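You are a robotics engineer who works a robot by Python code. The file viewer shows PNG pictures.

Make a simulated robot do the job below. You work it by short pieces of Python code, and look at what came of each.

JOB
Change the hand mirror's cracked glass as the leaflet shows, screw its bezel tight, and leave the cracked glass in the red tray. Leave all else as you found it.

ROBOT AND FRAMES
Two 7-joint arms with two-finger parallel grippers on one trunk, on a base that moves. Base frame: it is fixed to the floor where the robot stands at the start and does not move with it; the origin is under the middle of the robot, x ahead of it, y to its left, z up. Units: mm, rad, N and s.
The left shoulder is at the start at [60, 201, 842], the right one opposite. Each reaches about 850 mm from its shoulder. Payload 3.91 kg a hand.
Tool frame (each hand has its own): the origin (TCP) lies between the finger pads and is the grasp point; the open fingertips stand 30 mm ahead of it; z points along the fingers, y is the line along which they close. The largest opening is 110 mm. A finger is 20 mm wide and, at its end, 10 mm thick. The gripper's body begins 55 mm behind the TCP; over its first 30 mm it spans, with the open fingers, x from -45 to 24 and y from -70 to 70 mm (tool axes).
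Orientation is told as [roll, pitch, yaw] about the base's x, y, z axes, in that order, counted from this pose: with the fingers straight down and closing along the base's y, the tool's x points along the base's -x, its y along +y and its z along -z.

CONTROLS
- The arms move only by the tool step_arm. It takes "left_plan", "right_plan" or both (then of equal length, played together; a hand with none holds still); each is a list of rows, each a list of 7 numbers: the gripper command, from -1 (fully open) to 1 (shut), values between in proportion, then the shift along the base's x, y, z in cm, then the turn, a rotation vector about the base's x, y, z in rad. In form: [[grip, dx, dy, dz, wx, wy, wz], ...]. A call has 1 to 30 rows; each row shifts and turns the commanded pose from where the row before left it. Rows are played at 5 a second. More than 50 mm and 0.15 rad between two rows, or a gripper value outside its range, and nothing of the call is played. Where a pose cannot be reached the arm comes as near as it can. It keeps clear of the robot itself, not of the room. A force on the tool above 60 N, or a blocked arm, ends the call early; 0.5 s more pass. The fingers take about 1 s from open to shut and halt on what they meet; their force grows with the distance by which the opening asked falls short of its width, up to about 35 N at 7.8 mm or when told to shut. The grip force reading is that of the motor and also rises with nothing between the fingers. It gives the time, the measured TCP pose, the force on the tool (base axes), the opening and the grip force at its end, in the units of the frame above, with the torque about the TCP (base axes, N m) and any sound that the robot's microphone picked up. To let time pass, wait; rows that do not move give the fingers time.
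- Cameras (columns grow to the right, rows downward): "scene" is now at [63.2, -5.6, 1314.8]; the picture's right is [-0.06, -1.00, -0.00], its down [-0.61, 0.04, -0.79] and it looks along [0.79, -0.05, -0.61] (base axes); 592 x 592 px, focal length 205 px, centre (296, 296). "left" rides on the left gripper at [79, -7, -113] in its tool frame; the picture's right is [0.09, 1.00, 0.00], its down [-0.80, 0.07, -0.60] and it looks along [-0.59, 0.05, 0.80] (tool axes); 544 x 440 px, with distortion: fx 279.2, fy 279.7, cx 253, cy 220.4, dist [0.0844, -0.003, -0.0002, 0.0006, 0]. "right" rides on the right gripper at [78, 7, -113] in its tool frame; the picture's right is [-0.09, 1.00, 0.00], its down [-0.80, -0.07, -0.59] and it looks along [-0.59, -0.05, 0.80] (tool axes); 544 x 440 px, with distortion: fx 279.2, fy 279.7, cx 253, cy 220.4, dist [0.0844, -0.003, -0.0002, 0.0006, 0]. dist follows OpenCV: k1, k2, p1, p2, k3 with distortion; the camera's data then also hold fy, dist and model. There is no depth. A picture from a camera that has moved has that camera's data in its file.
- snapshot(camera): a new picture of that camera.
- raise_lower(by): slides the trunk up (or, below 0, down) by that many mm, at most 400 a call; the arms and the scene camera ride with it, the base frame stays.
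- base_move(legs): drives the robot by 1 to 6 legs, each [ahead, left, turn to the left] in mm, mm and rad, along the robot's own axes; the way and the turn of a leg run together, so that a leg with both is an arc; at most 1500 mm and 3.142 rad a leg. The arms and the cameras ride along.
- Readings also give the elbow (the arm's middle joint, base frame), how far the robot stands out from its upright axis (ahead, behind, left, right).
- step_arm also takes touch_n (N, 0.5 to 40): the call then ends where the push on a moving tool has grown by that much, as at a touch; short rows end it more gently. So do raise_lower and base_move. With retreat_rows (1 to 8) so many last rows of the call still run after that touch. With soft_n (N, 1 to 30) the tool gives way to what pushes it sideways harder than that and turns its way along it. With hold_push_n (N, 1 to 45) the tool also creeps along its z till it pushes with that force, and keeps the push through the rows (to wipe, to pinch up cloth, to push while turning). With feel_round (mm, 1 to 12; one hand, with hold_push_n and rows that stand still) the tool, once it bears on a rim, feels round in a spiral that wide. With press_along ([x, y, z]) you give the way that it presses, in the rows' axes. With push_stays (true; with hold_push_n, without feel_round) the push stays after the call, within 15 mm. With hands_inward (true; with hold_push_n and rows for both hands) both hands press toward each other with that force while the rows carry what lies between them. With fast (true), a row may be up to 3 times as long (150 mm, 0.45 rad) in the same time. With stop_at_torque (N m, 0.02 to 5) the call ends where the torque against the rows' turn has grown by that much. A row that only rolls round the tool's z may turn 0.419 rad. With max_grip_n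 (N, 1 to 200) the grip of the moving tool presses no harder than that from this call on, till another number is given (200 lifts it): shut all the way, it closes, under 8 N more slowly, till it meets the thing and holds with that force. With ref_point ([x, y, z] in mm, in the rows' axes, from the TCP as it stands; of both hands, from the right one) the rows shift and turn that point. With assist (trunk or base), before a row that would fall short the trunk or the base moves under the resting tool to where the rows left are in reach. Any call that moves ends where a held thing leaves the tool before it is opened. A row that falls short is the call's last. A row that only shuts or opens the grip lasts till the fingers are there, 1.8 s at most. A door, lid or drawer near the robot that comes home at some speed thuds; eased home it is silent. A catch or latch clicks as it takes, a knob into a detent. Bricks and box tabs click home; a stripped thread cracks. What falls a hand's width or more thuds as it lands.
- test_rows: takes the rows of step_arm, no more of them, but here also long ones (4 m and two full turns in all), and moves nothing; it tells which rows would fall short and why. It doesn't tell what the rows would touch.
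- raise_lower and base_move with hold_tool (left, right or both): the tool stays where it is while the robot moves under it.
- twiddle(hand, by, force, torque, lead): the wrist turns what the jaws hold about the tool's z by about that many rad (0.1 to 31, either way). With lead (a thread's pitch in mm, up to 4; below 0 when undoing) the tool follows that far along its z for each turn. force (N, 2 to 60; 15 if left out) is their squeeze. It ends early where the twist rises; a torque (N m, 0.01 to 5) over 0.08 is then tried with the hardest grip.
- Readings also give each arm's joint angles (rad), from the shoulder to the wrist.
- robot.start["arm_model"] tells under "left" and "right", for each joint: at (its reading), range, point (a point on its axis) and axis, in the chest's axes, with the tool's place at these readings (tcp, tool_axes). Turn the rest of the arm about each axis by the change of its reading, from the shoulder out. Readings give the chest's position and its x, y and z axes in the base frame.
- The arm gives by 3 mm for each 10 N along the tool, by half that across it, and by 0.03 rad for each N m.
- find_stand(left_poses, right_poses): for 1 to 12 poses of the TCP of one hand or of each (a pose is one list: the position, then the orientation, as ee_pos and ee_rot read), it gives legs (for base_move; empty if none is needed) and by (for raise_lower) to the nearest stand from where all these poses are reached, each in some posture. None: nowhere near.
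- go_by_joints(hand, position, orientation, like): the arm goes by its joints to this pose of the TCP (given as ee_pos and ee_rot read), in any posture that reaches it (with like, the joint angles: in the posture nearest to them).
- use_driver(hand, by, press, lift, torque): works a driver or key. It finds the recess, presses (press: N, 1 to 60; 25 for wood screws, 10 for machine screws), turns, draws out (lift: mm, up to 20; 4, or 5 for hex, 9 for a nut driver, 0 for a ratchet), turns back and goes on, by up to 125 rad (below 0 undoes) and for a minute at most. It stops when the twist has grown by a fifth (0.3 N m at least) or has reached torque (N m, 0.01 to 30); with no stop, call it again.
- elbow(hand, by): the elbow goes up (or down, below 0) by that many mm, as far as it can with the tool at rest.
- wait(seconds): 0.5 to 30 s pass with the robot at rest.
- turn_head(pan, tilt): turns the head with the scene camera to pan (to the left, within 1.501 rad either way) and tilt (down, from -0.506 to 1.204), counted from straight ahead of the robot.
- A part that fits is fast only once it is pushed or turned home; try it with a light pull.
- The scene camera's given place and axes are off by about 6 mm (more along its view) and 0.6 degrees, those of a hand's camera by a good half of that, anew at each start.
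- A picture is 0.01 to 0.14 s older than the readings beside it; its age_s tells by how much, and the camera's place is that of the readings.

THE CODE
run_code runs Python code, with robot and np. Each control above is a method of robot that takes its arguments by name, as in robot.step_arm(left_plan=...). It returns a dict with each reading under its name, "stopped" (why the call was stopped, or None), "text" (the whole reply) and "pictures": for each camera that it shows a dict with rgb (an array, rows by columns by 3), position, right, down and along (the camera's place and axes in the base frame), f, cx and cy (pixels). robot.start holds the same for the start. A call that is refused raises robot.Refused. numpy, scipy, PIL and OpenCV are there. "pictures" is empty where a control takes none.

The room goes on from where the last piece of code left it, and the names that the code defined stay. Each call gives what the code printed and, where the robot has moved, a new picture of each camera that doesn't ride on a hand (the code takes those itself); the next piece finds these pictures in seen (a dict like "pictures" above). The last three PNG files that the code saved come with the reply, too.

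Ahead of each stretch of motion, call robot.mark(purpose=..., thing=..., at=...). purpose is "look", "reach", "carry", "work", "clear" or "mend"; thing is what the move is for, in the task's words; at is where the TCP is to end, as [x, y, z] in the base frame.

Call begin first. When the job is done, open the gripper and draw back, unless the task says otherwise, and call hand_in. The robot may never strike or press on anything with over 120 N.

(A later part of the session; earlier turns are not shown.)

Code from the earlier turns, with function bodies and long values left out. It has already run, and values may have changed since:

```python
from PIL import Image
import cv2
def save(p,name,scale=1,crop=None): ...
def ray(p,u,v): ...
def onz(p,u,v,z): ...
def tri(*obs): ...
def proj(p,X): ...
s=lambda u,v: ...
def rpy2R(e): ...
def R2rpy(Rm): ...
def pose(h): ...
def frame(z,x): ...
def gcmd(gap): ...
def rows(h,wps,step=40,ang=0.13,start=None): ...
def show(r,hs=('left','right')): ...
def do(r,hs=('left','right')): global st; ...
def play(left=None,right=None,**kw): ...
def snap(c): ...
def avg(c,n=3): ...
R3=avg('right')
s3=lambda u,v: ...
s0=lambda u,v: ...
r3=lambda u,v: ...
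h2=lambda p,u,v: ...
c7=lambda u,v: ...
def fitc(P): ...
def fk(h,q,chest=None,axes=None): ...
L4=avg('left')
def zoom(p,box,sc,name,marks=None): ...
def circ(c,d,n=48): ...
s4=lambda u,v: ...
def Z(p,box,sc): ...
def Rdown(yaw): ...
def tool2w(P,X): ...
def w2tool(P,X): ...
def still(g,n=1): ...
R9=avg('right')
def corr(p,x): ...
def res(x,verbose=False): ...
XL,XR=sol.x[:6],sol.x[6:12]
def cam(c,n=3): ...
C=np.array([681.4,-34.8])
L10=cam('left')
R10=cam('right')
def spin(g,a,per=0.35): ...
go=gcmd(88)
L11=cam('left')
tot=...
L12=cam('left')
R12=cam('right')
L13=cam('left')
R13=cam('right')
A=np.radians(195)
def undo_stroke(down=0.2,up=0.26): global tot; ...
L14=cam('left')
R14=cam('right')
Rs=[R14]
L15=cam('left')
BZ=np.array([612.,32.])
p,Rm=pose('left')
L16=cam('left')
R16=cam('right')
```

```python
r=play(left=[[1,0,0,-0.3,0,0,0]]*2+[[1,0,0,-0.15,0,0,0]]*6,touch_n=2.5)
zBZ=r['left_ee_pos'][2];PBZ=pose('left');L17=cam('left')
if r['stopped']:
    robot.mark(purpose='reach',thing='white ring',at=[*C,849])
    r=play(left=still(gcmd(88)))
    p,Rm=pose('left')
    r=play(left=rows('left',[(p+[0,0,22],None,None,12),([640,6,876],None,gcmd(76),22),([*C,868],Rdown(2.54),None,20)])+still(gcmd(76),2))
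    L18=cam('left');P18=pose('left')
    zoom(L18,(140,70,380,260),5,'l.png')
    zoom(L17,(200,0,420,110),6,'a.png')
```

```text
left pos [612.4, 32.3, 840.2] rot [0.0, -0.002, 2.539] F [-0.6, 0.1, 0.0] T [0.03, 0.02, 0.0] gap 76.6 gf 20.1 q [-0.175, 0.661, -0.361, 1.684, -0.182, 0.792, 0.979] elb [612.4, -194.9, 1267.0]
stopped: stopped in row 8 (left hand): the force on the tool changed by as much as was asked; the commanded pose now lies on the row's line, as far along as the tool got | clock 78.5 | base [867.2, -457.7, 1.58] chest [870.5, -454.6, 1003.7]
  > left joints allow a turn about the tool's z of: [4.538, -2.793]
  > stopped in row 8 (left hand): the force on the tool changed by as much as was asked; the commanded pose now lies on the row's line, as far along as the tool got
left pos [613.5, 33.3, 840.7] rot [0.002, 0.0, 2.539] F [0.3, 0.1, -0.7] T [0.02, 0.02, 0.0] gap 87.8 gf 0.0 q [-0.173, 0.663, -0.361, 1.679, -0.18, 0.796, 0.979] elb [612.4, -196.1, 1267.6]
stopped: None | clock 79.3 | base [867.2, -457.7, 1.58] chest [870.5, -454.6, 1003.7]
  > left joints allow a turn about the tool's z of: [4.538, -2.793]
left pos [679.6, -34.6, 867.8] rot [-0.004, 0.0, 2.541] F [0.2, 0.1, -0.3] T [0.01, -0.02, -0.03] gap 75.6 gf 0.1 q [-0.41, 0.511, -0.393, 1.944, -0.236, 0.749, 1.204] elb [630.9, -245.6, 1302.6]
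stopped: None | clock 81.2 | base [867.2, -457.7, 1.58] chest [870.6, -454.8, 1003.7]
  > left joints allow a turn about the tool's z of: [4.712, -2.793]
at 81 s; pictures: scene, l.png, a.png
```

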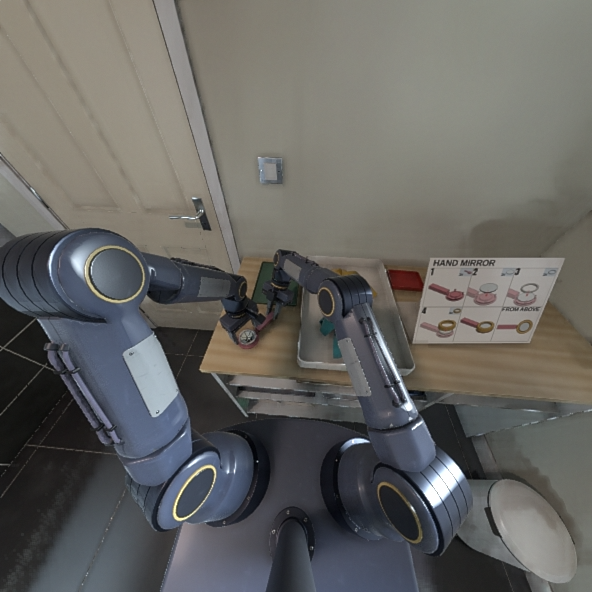

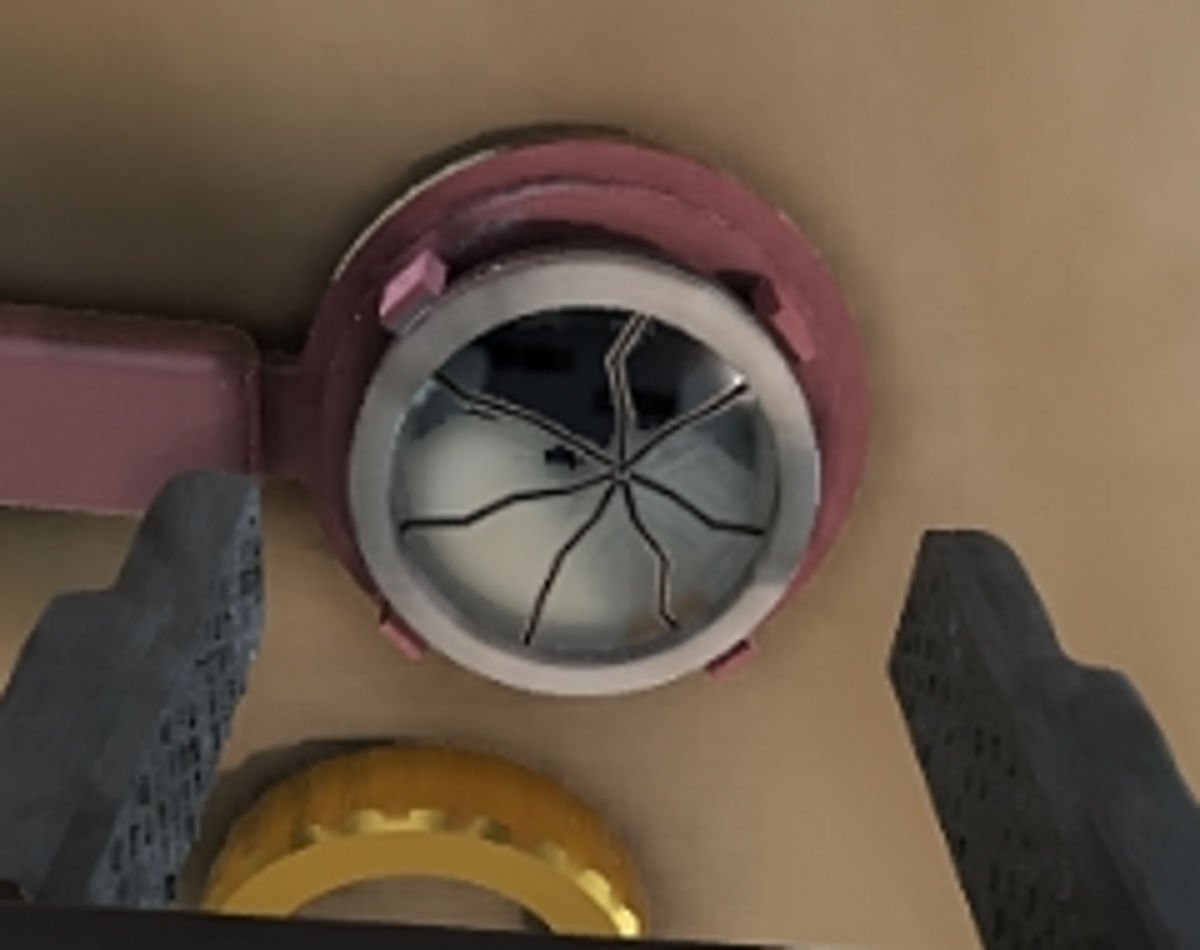

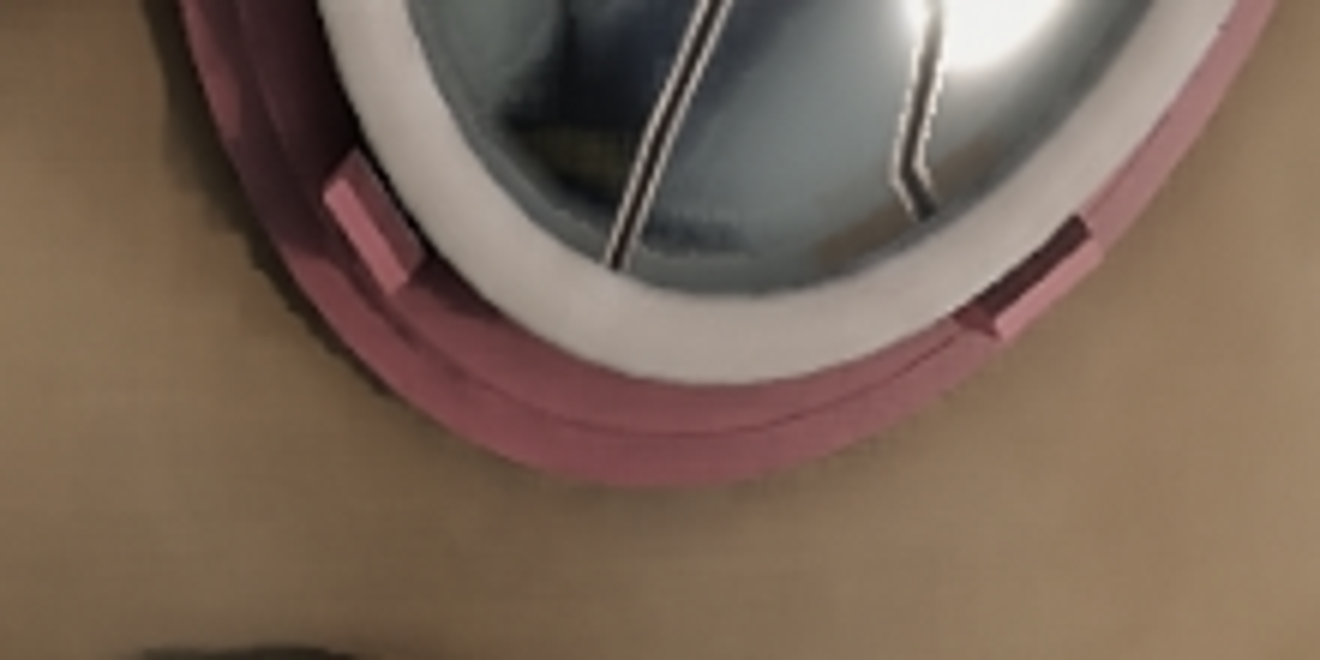

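```python
a17=Z(L17,(200,0),6);a18=Z(L18,(140,70),5)
print('post a',tri(a17(367,235),a18(402,640)),'post b',tri(a17(1048,290),a18(732,660)))
print('kink',tri(a17(908,172),a18(664,612)))
a11=Z(L11,(160,90),4);a12=Z(L12,(160,90),4);a10=Z(L10,(100,40),4)
print('crack',tri(a11(360,400),a12(425,364)),tri(a11(360,400),a18(621,472)),tri(a10(645,553),a18(621,472)))
for z in (817,819,821,823):
    print(z,'outer L18',fitc([onz(*a18(*a),z) for a in [(348,490),(820,480),(585,697),(470,672),(680,679),(790,585),(365,565),(372,385),(805,400)]]),
      'L17',fitc([onz(*a17(*a),z) for a in [(318,0),(350,118),(480,312),(720,384),(900,345),(1150,130),(1240,0)]]))
print('flange',[ (z,fitc([onz(*a18(*a),z) for a in [(305,380),(873,400),(590,138),(400,205),(780,215),(850,510),(322,500)]])) for z in (803,805,807)])
# rectified leaflet
TL,TR=np.array([1251.,134,1070]),np.array([1666.,160,1070])
zoom(L18,(200,85,325,160),11,'a.png')
zoom(R16,(215,235,295,280),14,'b.png',[(circ([*C,z],60,120),c) for z,c in ((815,(255,0,0)),(819,(0,255,0)))])
im=np.array(Image.fromarray(R3['rgb']))
K=np.array([[279.2,0,253],[0,279.7,220.4],[0,0,1]]);und=cv2.undistort(im,K,R3['dist'])
src=cv2.undistortPoints(np.array([[r3(*a)[1:]] for a in [(190,298),(832,243),(886,532),(163,668)]],float),K,R3['dist'],P=K)[:,0]
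Hm=cv2.getPerspectiveTransform(src.astype('f4'),np.array([[0,0],[1600,0],[1600,790],[0,790]],'f4'))
Image.fromarray(cv2.warpPerspective(und,Hm,(1600,790),flags=cv2.INTER_CUBIC)).save('c.png')
```

```text
post a (array([672.9,  -3. , 818.3]), [0.0, 0.0]) post b (array([647.3, -41.3, 817.7]), [0.2, 0.2])
kink (array([657.6, -35.8, 815.1]), [0.1, 0.1])
crack (array([683.5, -40.7, 820.3]), [0.9, 0.9]) (array([682.5, -40.5, 821.9]), [1.4, 1.4]) (array([682.5, -42.1, 821.9]), [0.8, 0.8])
817 outer L18 (array([678.23, -34.43]), np.float64(60.81), 0.08) L17 (array([679.11, -35.29]), np.float64(60.7), 0.28)
819 outer L18 (array([679.09, -34.89]), np.float64(60.08), 0.08) L17 (array([679.17, -34.85]), np.float64(59.81), 0.27)
821 outer L18 (array([679.96, -35.34]), np.float64(59.35), 0.08) L17 (array([679.22, -34.42]), np.float64(58.93), 0.27)
823 outer L18 (array([680.82, -35.8 ]), np.float64(58.61), 0.08) L17 (array([679.28, -33.98]), np.float64(58.05), 0.27)
flange [(803, (array([679.59, -35.83]), np.float64(76.64), 0.28)), (805, (array([680.37, -36.24]), np.float64(75.79), 0.27)), (807, (array([681.15, -36.64]), np.float64(74.93), 0.27))]
at 81 s; pictures: a.png, b.png, c.png
```

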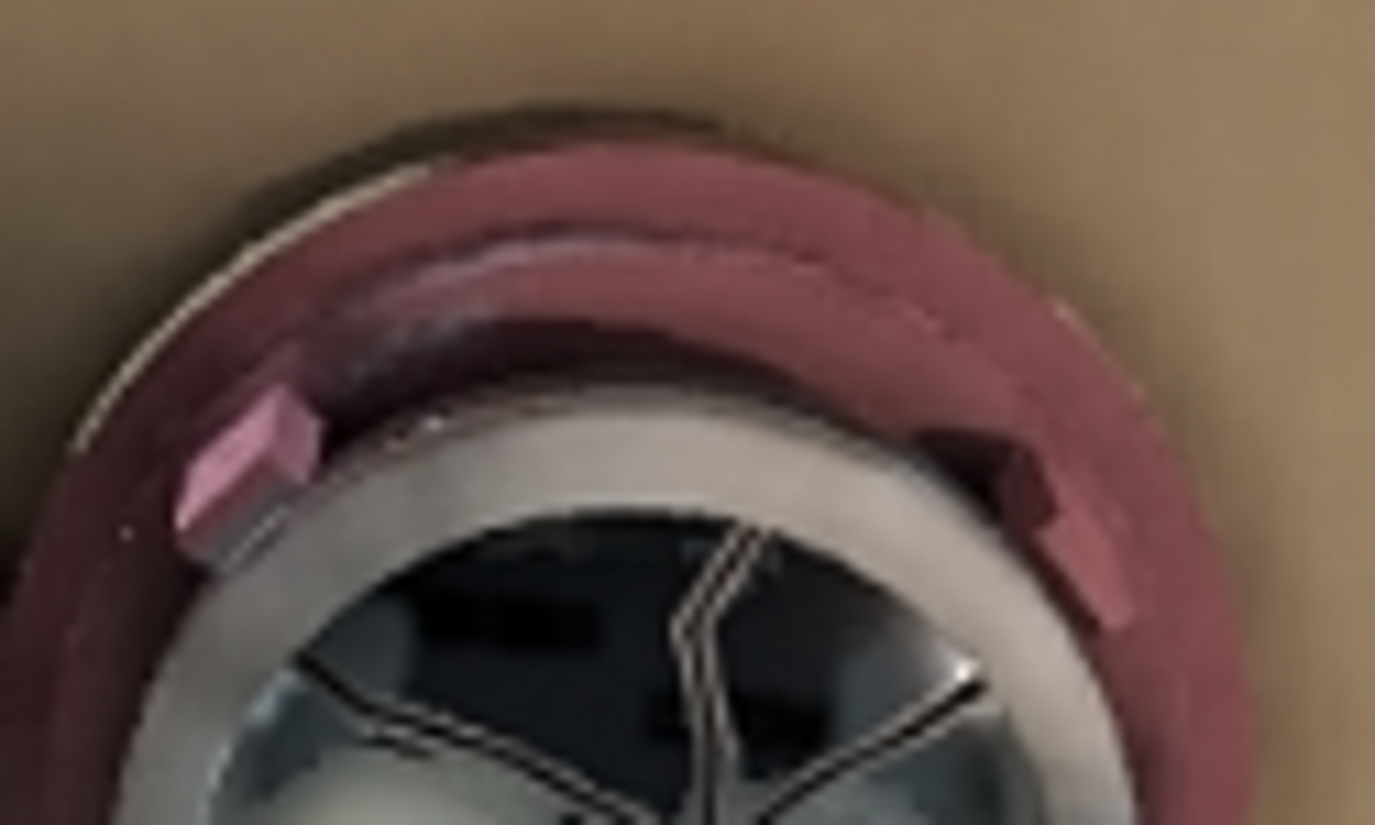

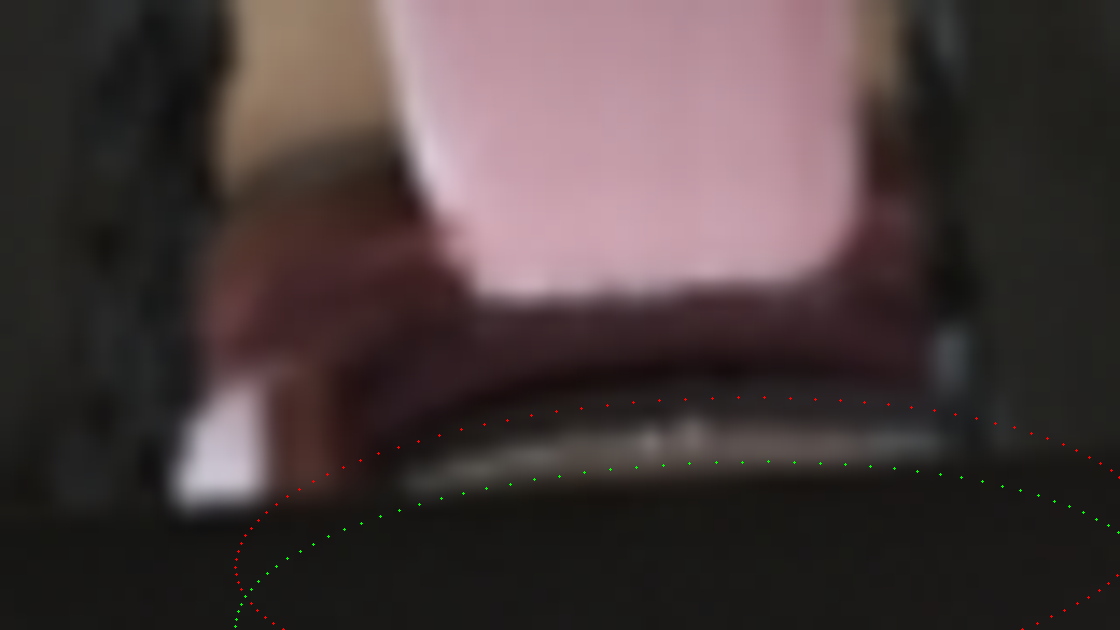

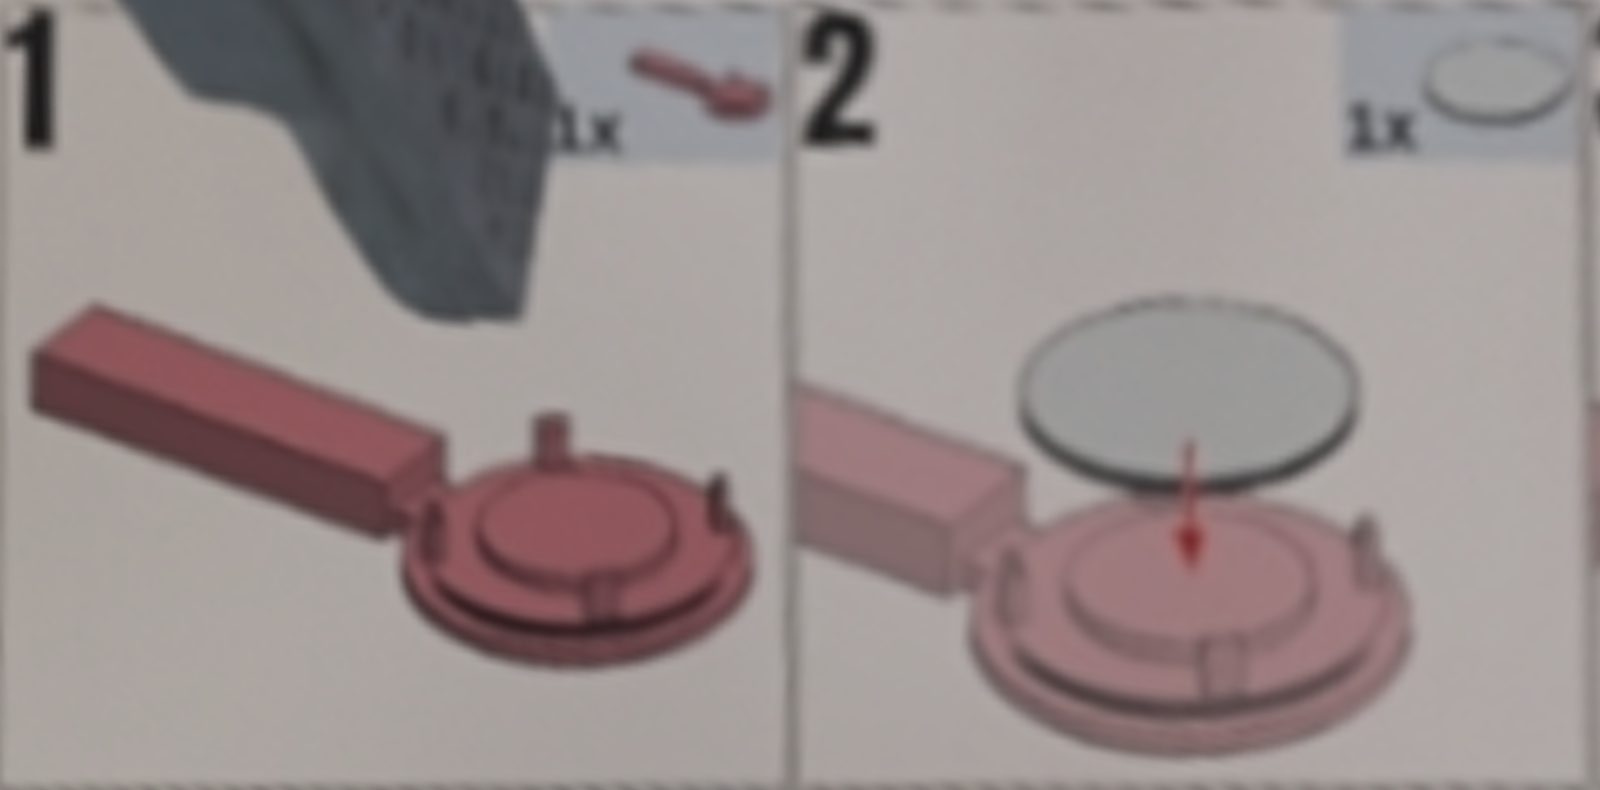

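```python
C=np.array([679.3,-35.0])
r=play(left=rows('left',[([*C,851],Rdown(2.54),gcmd(70),9),([*C,847.2],None,None,2)])+still(gcmd(70),2),max_grip_n=8)
L19=cam('left');P19=pose('left');R19=cam('right')
zoom(L19,(160,90,360,250),6,'l.png',[(circ([*C,819],60),(255,0,0))])
zoom(R19,(215,235,295,280),14,'b.png',[(circ([*C,z],60,120),c) for z,c in ((816,(255,0,0)),(813,(0,255,0)))]+[(tool2w(P19,[[x,-40,30] for x in range(-10,11)]),(255,255,0))])
```

```text
left pos [680.5, -35.8, 847.2] rot [0.005, -0.003, 2.541] F [0.1, -0.3, -0.3] T [0.02, -0.01, -0.01] gap 69.6 gf 0.0 q [-0.394, 0.565, -0.394, 1.96, -0.236, 0.686, 1.208] elb [636.5, -230.1, 1292.2]
stopped: None | clock 82.5 | base [867.2, -457.7, 1.58] chest [870.7, -454.8, 1003.7]
  > left joints allow a turn about the tool's z of: [4.887, -2.793]
at 83 s; pictures: scene, l.png, b.png
```

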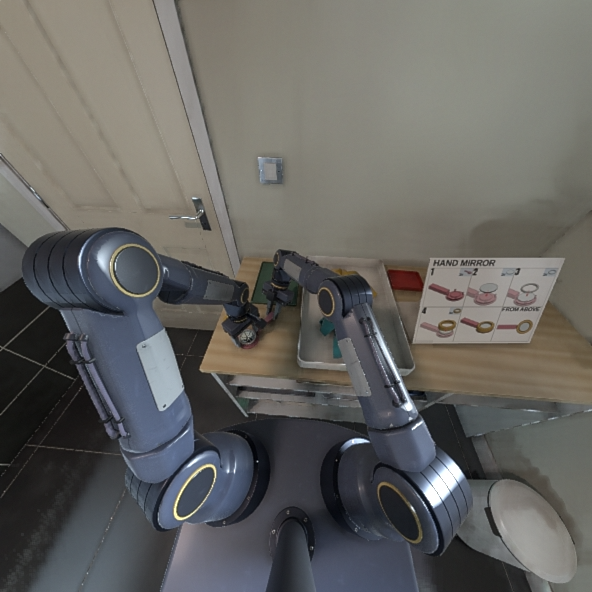

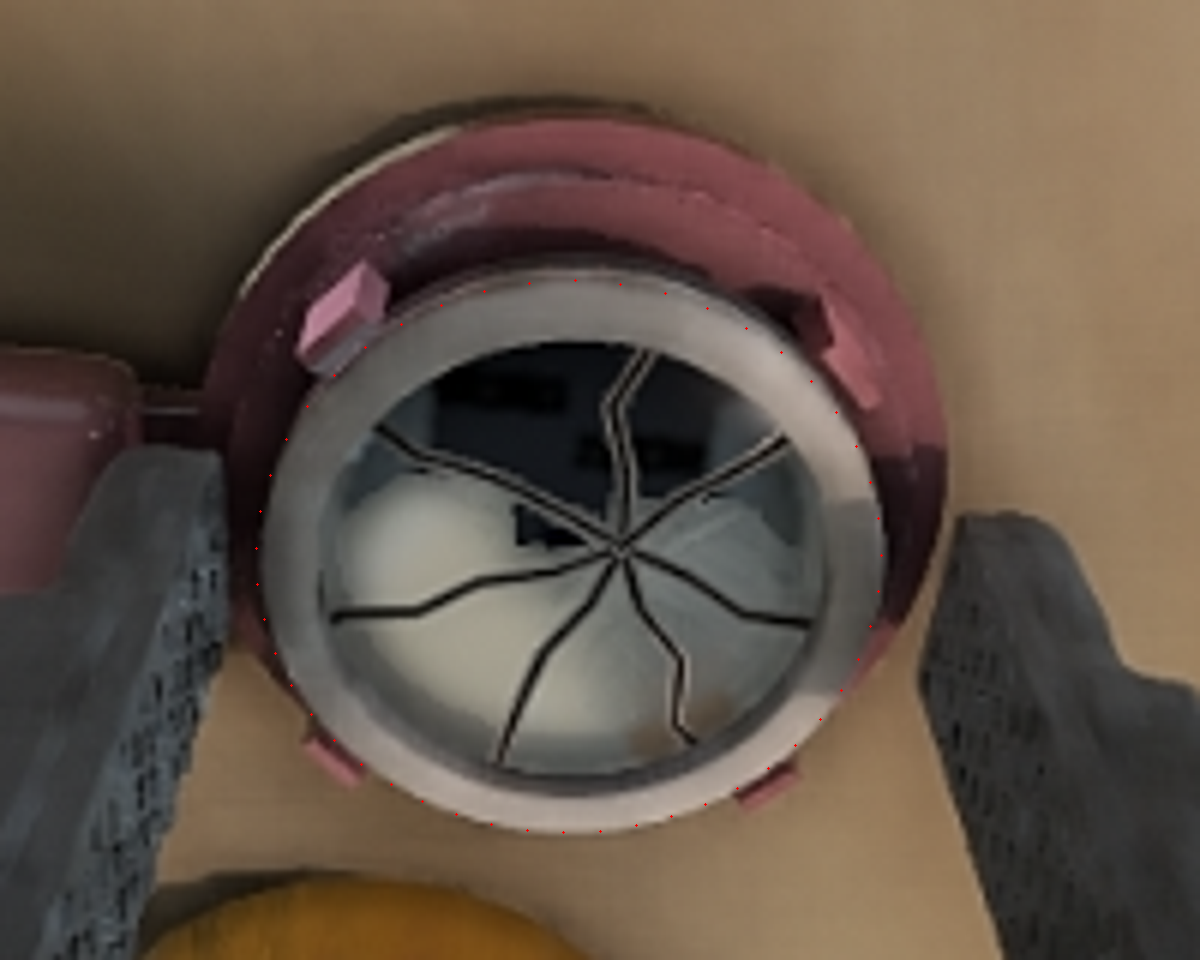

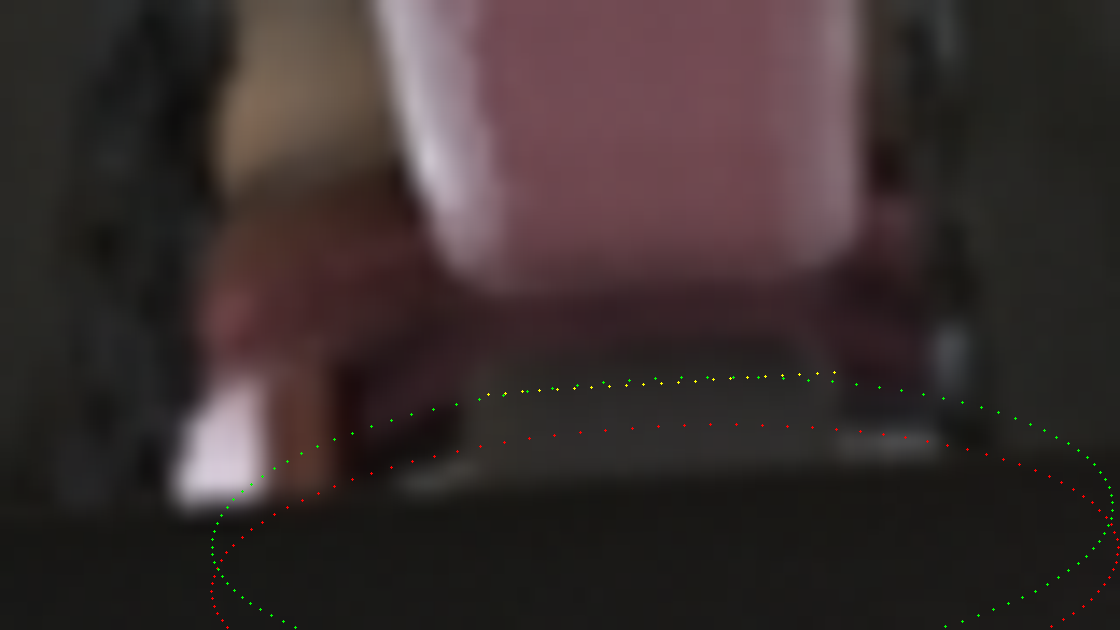

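```python
r=play(left=still(1),max_grip_n=8)
L20=cam('left');P20=pose('left')
RG=np.array([612.,-98.])
robot.mark(purpose='carry',thing='white ring',at=[*RG,831])
r=play(left=[[1,0,0,0.3,0,0,0]]*2+[[1,0,0,0.6,0,0,0]]*2)
L21=cam('left');P21=pose('left');R21=cam('right')
Image.fromarray(np.hstack([zoom(p_,(160,70,360,250),4,None) for p_ in (L20,L21)])).save('l.png')
zoom(R21,(215,235,295,280),10,'b.png')
```

```text
left pos [679.8, -36.4, 848.1] rot [0.005, -0.001, 2.542] F [-0.6, -0.1, 2.8] T [-0.02, 0.05, -0.01] gap 59.6 gf 10.7 q [-0.391, 0.565, -0.391, 1.955, -0.232, 0.691, 1.203] elb [633.5, -228.5, 1295.4]
stopped: None | clock 83.7 | base [867.2, -457.7, 1.58] chest [870.7, -454.8, 1003.8]
  > left joints allow a turn about the tool's z of: [4.887, -2.793]
left pos [679.4, -35.1, 865.9] rot [0.005, -0.001, 2.542] F [-0.3, 0.6, 0.3] T [0.02, -0.01, -0.01] gap 59.6 gf 10.2 q [-0.412, 0.52, -0.394, 1.943, -0.236, 0.75, 1.206] elb [630.2, -245.4, 1299.8]
stopped: None | clock 85.0 | base [867.2, -457.7, 1.58] chest [870.7, -454.8, 1003.7]
  > left joints allow a turn about the tool's z of: [4.712, -2.793]
at 85 s; pictures: scene, l.png, b.png
```

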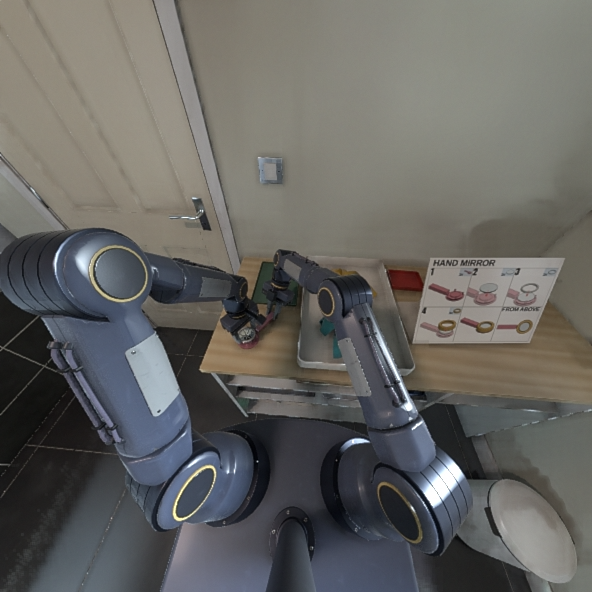

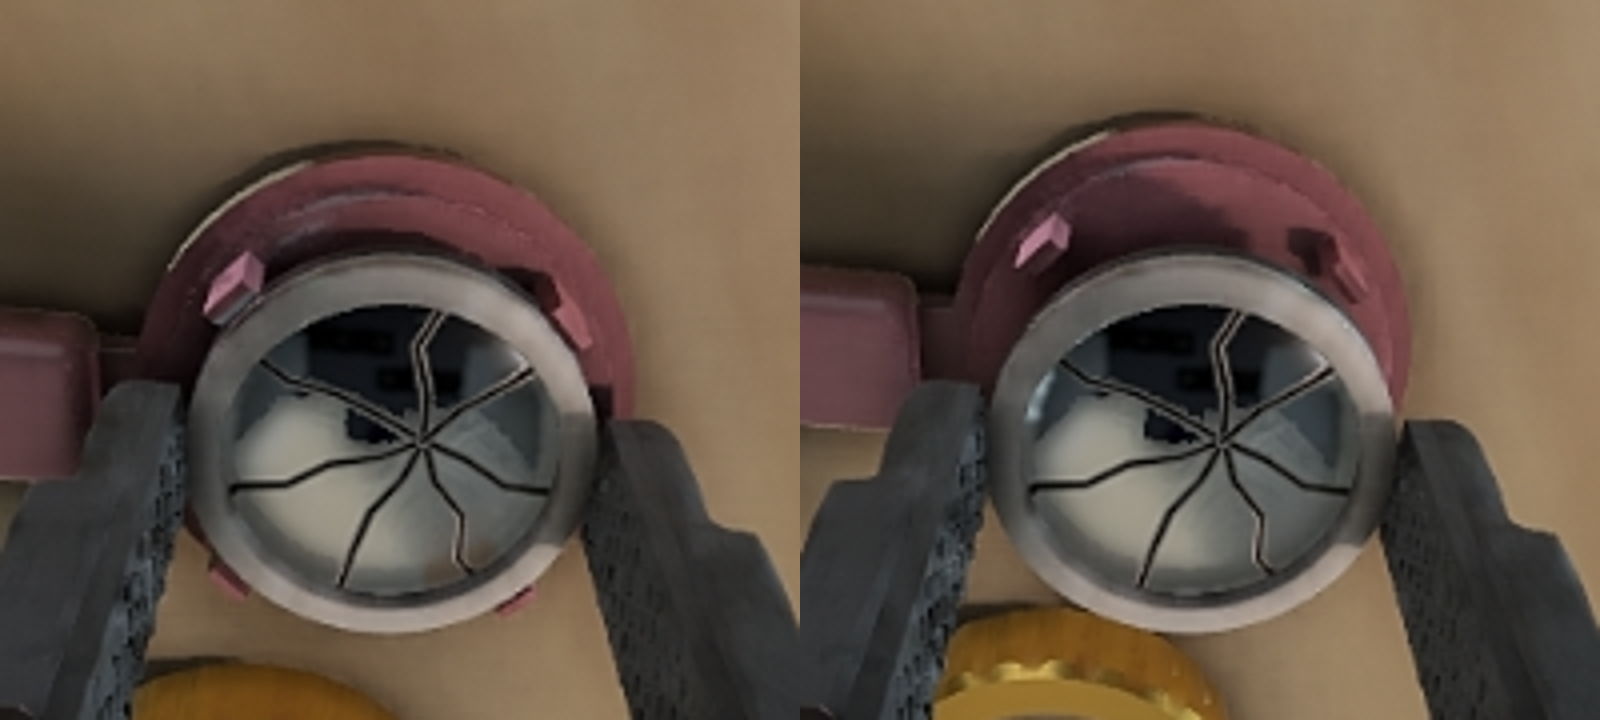

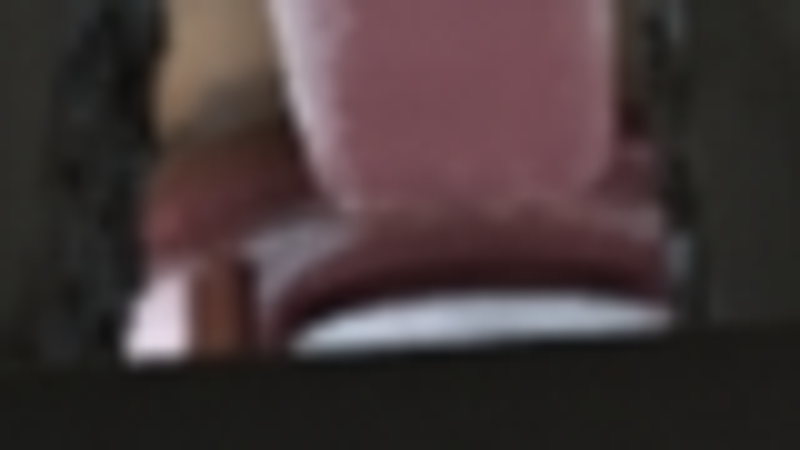

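```python
RG=np.array([768.,-86.])
robot.mark(purpose='carry',thing='white ring and cracked glass',at=[*RG,834])
r=play(left=rows('left',[([688,-40,866],None,None,6),([750,-76,860],None,None,13),([*RG,849],Rdown(2.54),None,9),([*RG,840],None,None,5)]))
L22=cam('left');P22=pose('left')
zoom(L22,(140,70,380,270),5,'l.png')
if not r['stopped']:
    r=play(left=[[1,0,0,-0.1,0,0,0]]*9,touch_n=1.5)
    L23=cam('left');P23=pose('left')
    zoom(L23,(140,70,380,270),5,'m.png')
    R23=cam('right');save(R23,'r.png',2)
```

```text
left pos [768.7, -87.4, 840.5] rot [0.0, 0.001, 2.538] F [-0.1, 0.6, 0.3] T [0.03, 0.01, -0.03] gap 59.6 gf 10.2 q [-0.644, 0.606, -0.37, 2.091, -0.22, 0.602, 1.475] elb [679.4, -245.4, 1303.3]
stopped: None | clock 87.9 | base [867.2, -457.7, 1.58] chest [870.9, -454.9, 1003.7]
  > left joints allow a turn about the tool's z of: [5.236, -2.618]
left pos [767.1, -85.6, 834.0] rot [0.002, 0.001, 2.538] F [0.1, -0.2, 1.8] T [-0.02, -0.02, -0.01] gap 59.6 gf 10.5 q [-0.635, 0.627, -0.368, 2.091, -0.218, 0.581, 1.471] elb [686.6, -239.6, 1300.5]
stopped: stopped in row 9 (left hand): the force on the tool changed by as much as was asked; the commanded pose now lies on the row's line, as far along as the tool got | clock 90.2 | base [867.2, -457.7, 1.58] chest [870.9, -454.9, 1003.7]
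  > left joints allow a turn about the tool's z of: [5.236, -2.618]
  > stopped in row 9 (left hand): the force on the tool changed by as much as was asked; the commanded pose now lies on the row's line, as far along as the tool got
at 90 s; pictures: scene, l.png, m.png, r.png
```

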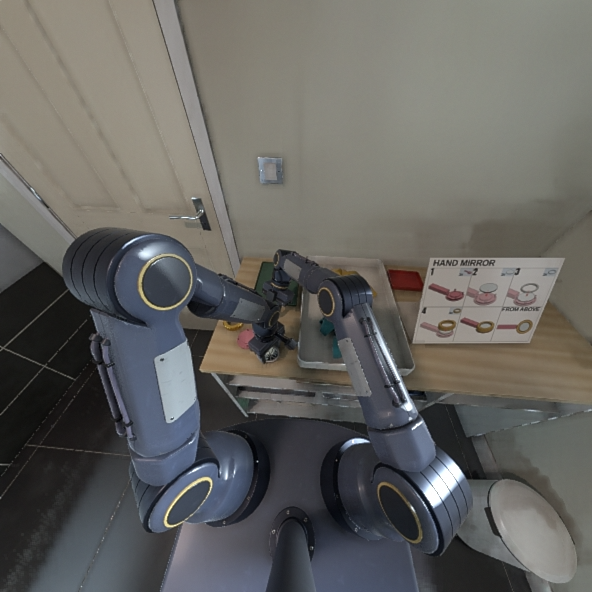

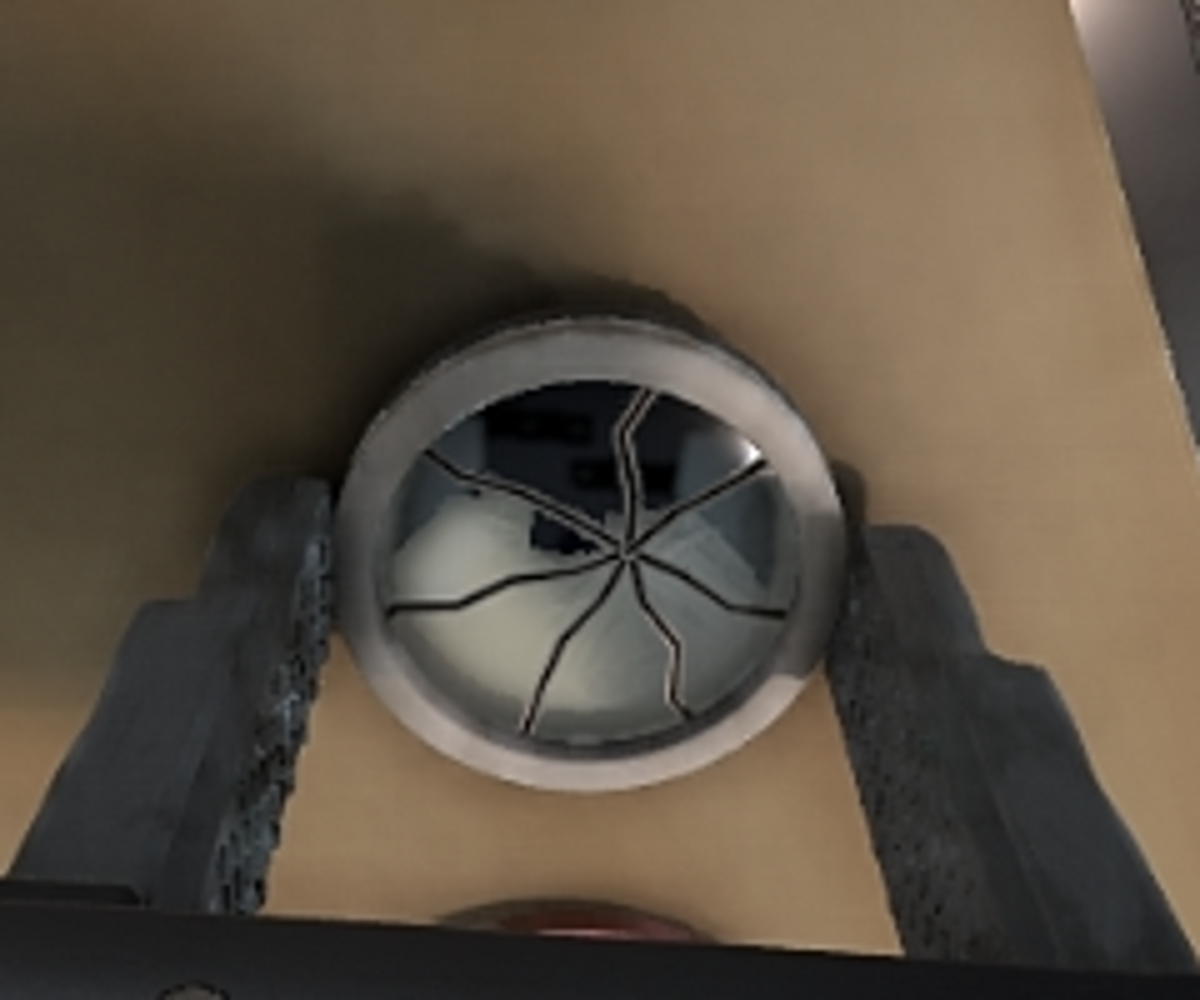

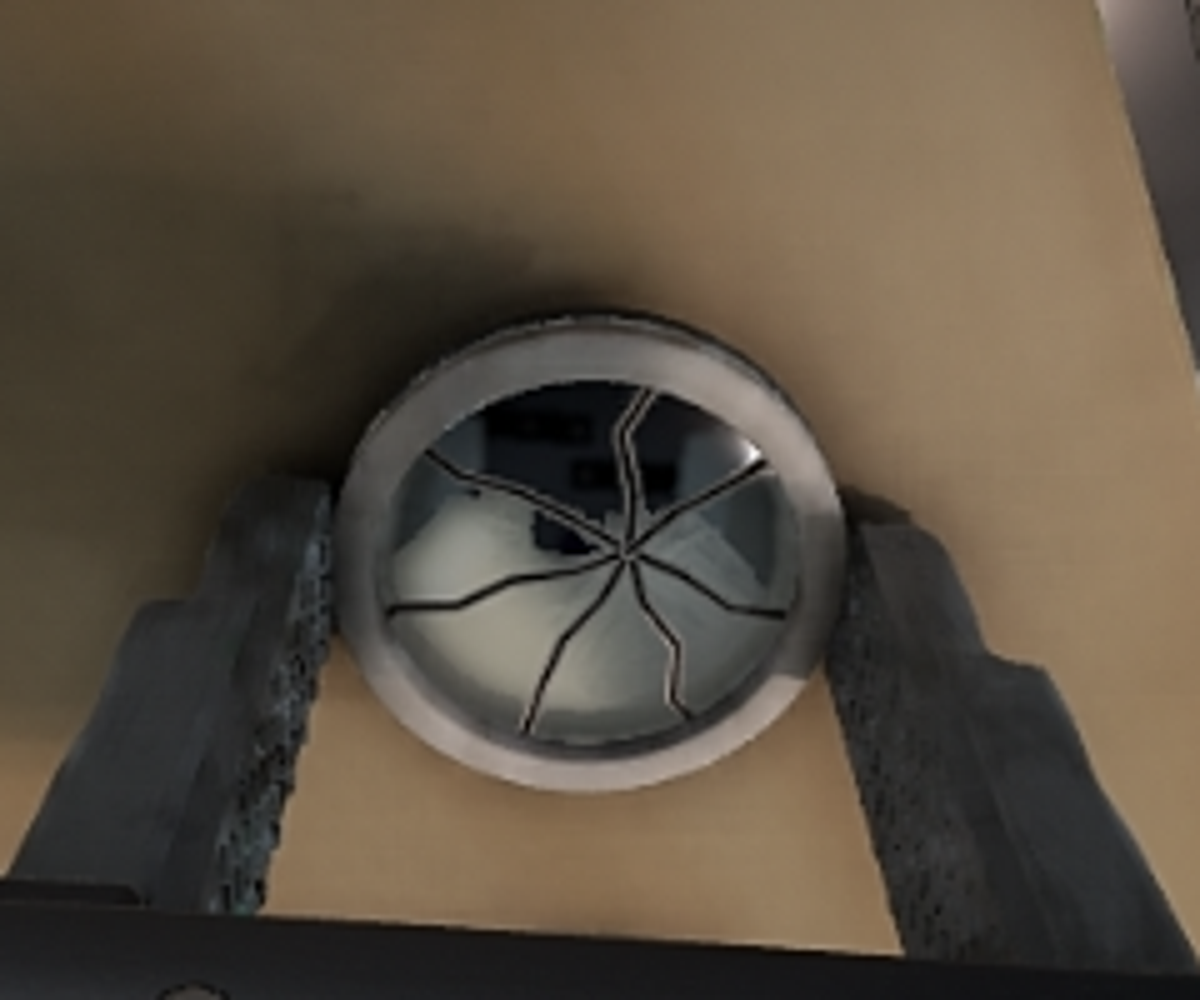

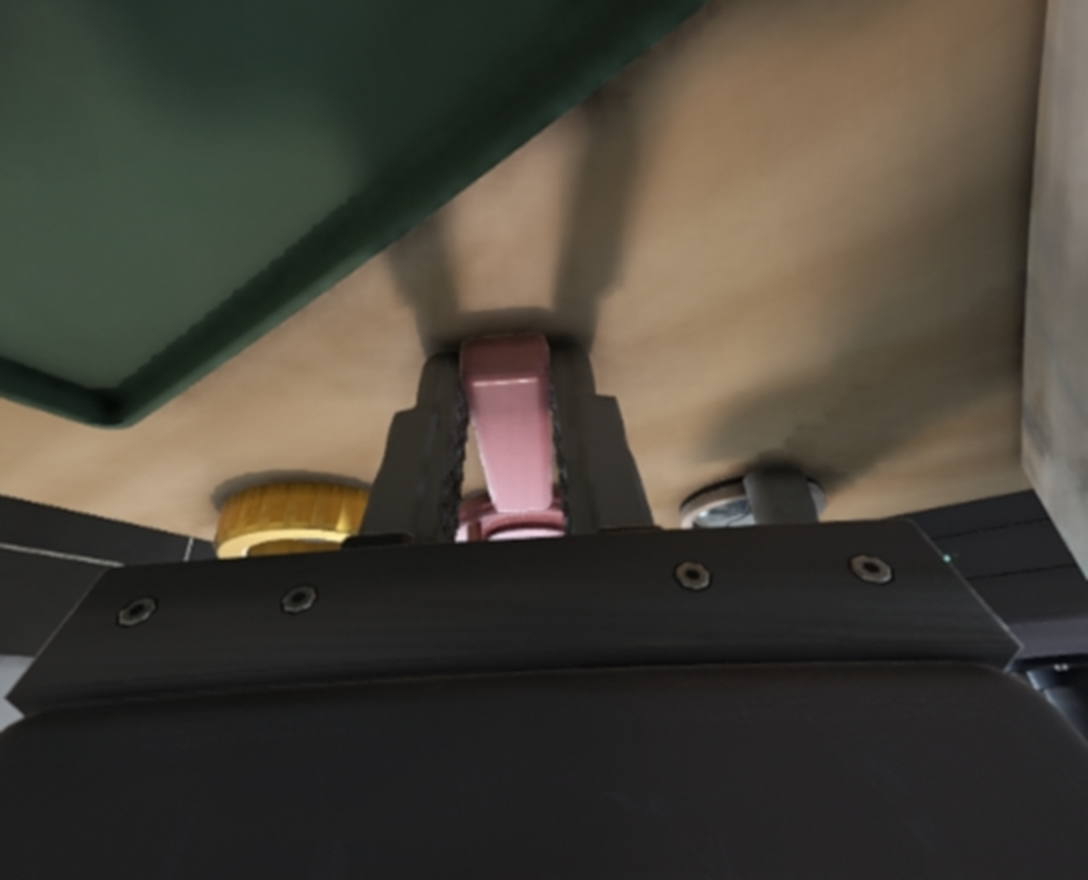

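```python
def shift(pa,pb,box,m=10):
    ga=cv2.cvtColor(pa['rgb'],cv2.COLOR_RGB2GRAY).astype('f4');gb=cv2.cvtColor(pb['rgb'],cv2.COLOR_RGB2GRAY).astype('f4')
    t=cv2.resize(ga[box[1]:box[3],box[0]:box[2]],None,fx=8,fy=8,interpolation=cv2.INTER_CUBIC);w=cv2.resize(gb[box[1]-m:box[3]+m,box[0]-m:box[2]+m],None,fx=8,fy=8,interpolation=cv2.INTER_CUBIC)
    _,q,_,l=cv2.minMaxLoc(cv2.matchTemplate(w,t,cv2.TM_CCOEFF_NORMED));return np.array(l)/8-m
X=onz(R16,57,213,805)
for n,p_ in [('10',R10),('12',R12),('13',R13)]+[('s',a) for a in Rs]+[('16',R16),('19',R19),('21',R21),('23',R23)]:
    print(n,'image shift',shift(R16,p_,(35,190,80,225)),'by reading',(proj(p_,X)-proj(R16,X)).round(2),np.round(p_['position'],1))
```

```text
10 image shift [-1.375 -0.375] by reading [[ 0.25 -1.01]] [826.7 171.4 897. ]
12 image shift [0.25 1.  ] by reading [[-3.66  1.43]] [829.7 170.2 896.8]
13 image shift [ 0.25 -0.25] by reading [[-1.04  0.41]] [828.2 170.8 896.5]
s image shift [ 0.625 -1.25 ] by reading [[-0.71 -0.13]] [827.9 170.4 896.5]
s image shift [-0.375 -1.625] by reading [[-1.7  -0.61]] [827.8 170.5 896.5]
s image shift [-0.25  -1.375] by reading [[-2.43 -2.98]] [828.1 170.1 897.7]
s image shift [-1.25 -0.25] by reading [[-0.37  0.05]] [827.1 170.8 897.2]
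16 image shift [0. 0.] by reading [[0. 0.]] [827.  170.9 897.3]
19 image shift [-1.  0.] by reading [[-0.18  0.19]] [827.2 170.9 897.2]
21 image shift [-1.  0.] by reading [[-0.31  0.26]] [827.3 170.9 897.2]
23 image shift [-1.125  0.125] by reading [[-0.34  0.35]] [827.5 170.9 897.2]
at 90 s; pictures: none, as the robot has not moved
```

```python
L4c=corr(L4,XL);b4c=Z(L4c,(150,150),8)
for z in (812,816,820):
    print('new',z,fitc([onz(*b4c(u_,v_),z) for u_,v_ in [(350,675),(665,690),(505,561),(512,804),(395,595),(625,770),(620,600),(395,765)]]))
NG=np.array([745.,208.])
plL=rows('left',[([768,-86,850],None,gcmd(72),8),([750,-70,890],None,None,22),([715,-20,905],None,None,22),([725,120,905],None,gcmd(78),38),([*NG,880],Rdown(2.54),None,32)])
pR,RR=pose('right')
plR=rows('right',[(pR+[0,0,12],None,gcmd(42),12),(pR+[25,0,70],None,None,32),([860,45,935],None,None,45),([955,15,935],None,None,35)])
print(len(plL),len(plR))
n=max(len(plL),len(plR))
print(robot.test_rows(left_plan=plL+[[plL[-1][0],0,0,-3.8,0,0,0]],right_plan=plR+still(plR[-1][0],n+1-len(plR)))['text'])
```

```text
new 812 (array([744.47, 209.68]), np.float64(60.52), 0.45)
new 816 (array([744.06, 206.37]), np.float64(59.8), 0.44)
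new 820 (array([743.65, 203.06]), np.float64(59.08), 0.44)
16 9
every row is in reach
at 90 s; pictures: scene
```

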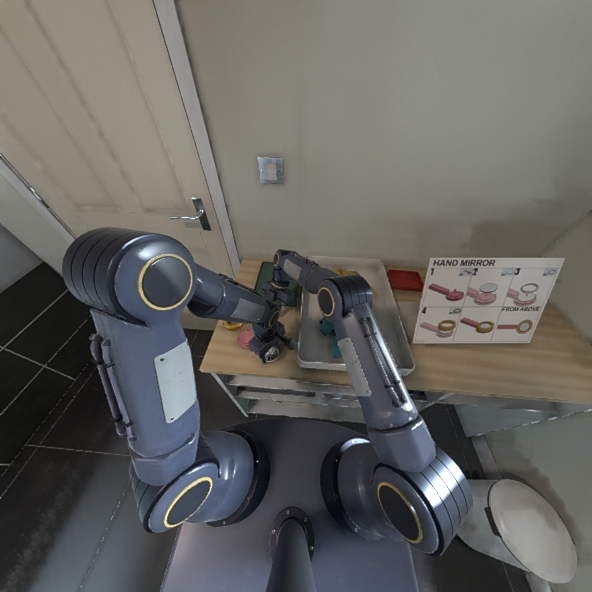

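```python
NG=np.array([744.2,207.3])
robot.mark(purpose='clear',thing='white ring, cracked glass and handle',at=[768,-86,850])
r=play(left=still(gcmd(72)),right=still(gcmd(42)))
L24=cam('left');P24=pose('left');R24=cam('right')
robot.mark(purpose='reach',thing='new glass',at=[*NG,842])
plL=rows('left',[([768,-86,850],None,gcmd(72),8),([750,-70,890],None,None,22),([715,-20,905],None,None,22),([725,120,905],None,gcmd(78),38),([*NG,875],Rdown(2.54),None,32)])
r=play(left=plL+still(plL[-1][0],2),right=plR)
L25=cam('left');P25=pose('left');R25=cam('right')
zoom(L25,(140,50,380,250),5,'l.png',[(circ([*NG,815],60),(255,0,0))])
save(R25,'r.png',2)
```

```text
left pos [766.7, -85.8, 834.3] rot [0.002, 0.001, 2.538] F [-0.6, -0.2, -0.1] T [0.02, 0.02, -0.02] gap 71.6 gf 0.1 q [-0.634, 0.625, -0.368, 2.091, -0.218, 0.583, 1.47] elb [685.7, -239.3, 1301.6]
right pos [756.2, 77.1, 832.5] rot [0.002, -0.438, -2.163] F [0.2, 0.1, 0.2] T [0.01, 0.01, 0.0] gap 42.0 gf 0.1 q [-0.482, 1.34, -0.127, 0.747, 0.192, 1.426, -2.115] elb [955.1, -104.7, 1128.4]
stopped: None | clock 91.0 | base [867.2, -457.7, 1.58] chest [870.9, -454.9, 1003.7]
  > left joints allow a turn about the tool's z of: [5.236, -2.618]
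  > right joints allow a turn about the tool's z of: [5.411, -1.047]
left pos [743.5, 207.4, 873.3] rot [-0.003, 0.0, 2.537] F [0.2, 0.4, 0.0] T [0.04, 0.0, 0.01] gap 77.5 gf 0.0 q [-0.258, 1.173, -0.297, 0.696, -0.075, 1.332, 1.115] elb [699.2, -98.7, 1155.1]
right pos [956.9, 16.5, 934.2] rot [0.002, -0.438, -2.163] F [-0.1, 0.2, 0.7] T [0.03, 0.0, -0.02] gap 42.0 gf 0.0 q [-0.326, 0.737, -0.183, 1.389, 0.096, 1.393, -2.349] elb [1089.9, -180.3, 1262.6]
stopped: None | clock 95.3 | base [867.2, -457.7, 1.58] chest [872.9, -454.2, 1001.3]
  > left joints allow a turn about the tool's z of: [4.363, -2.094]
  > right joints allow a turn about the tool's z of: [6.109, -1.396]
at 95 s; pictures: scene, l.png, r.png
```

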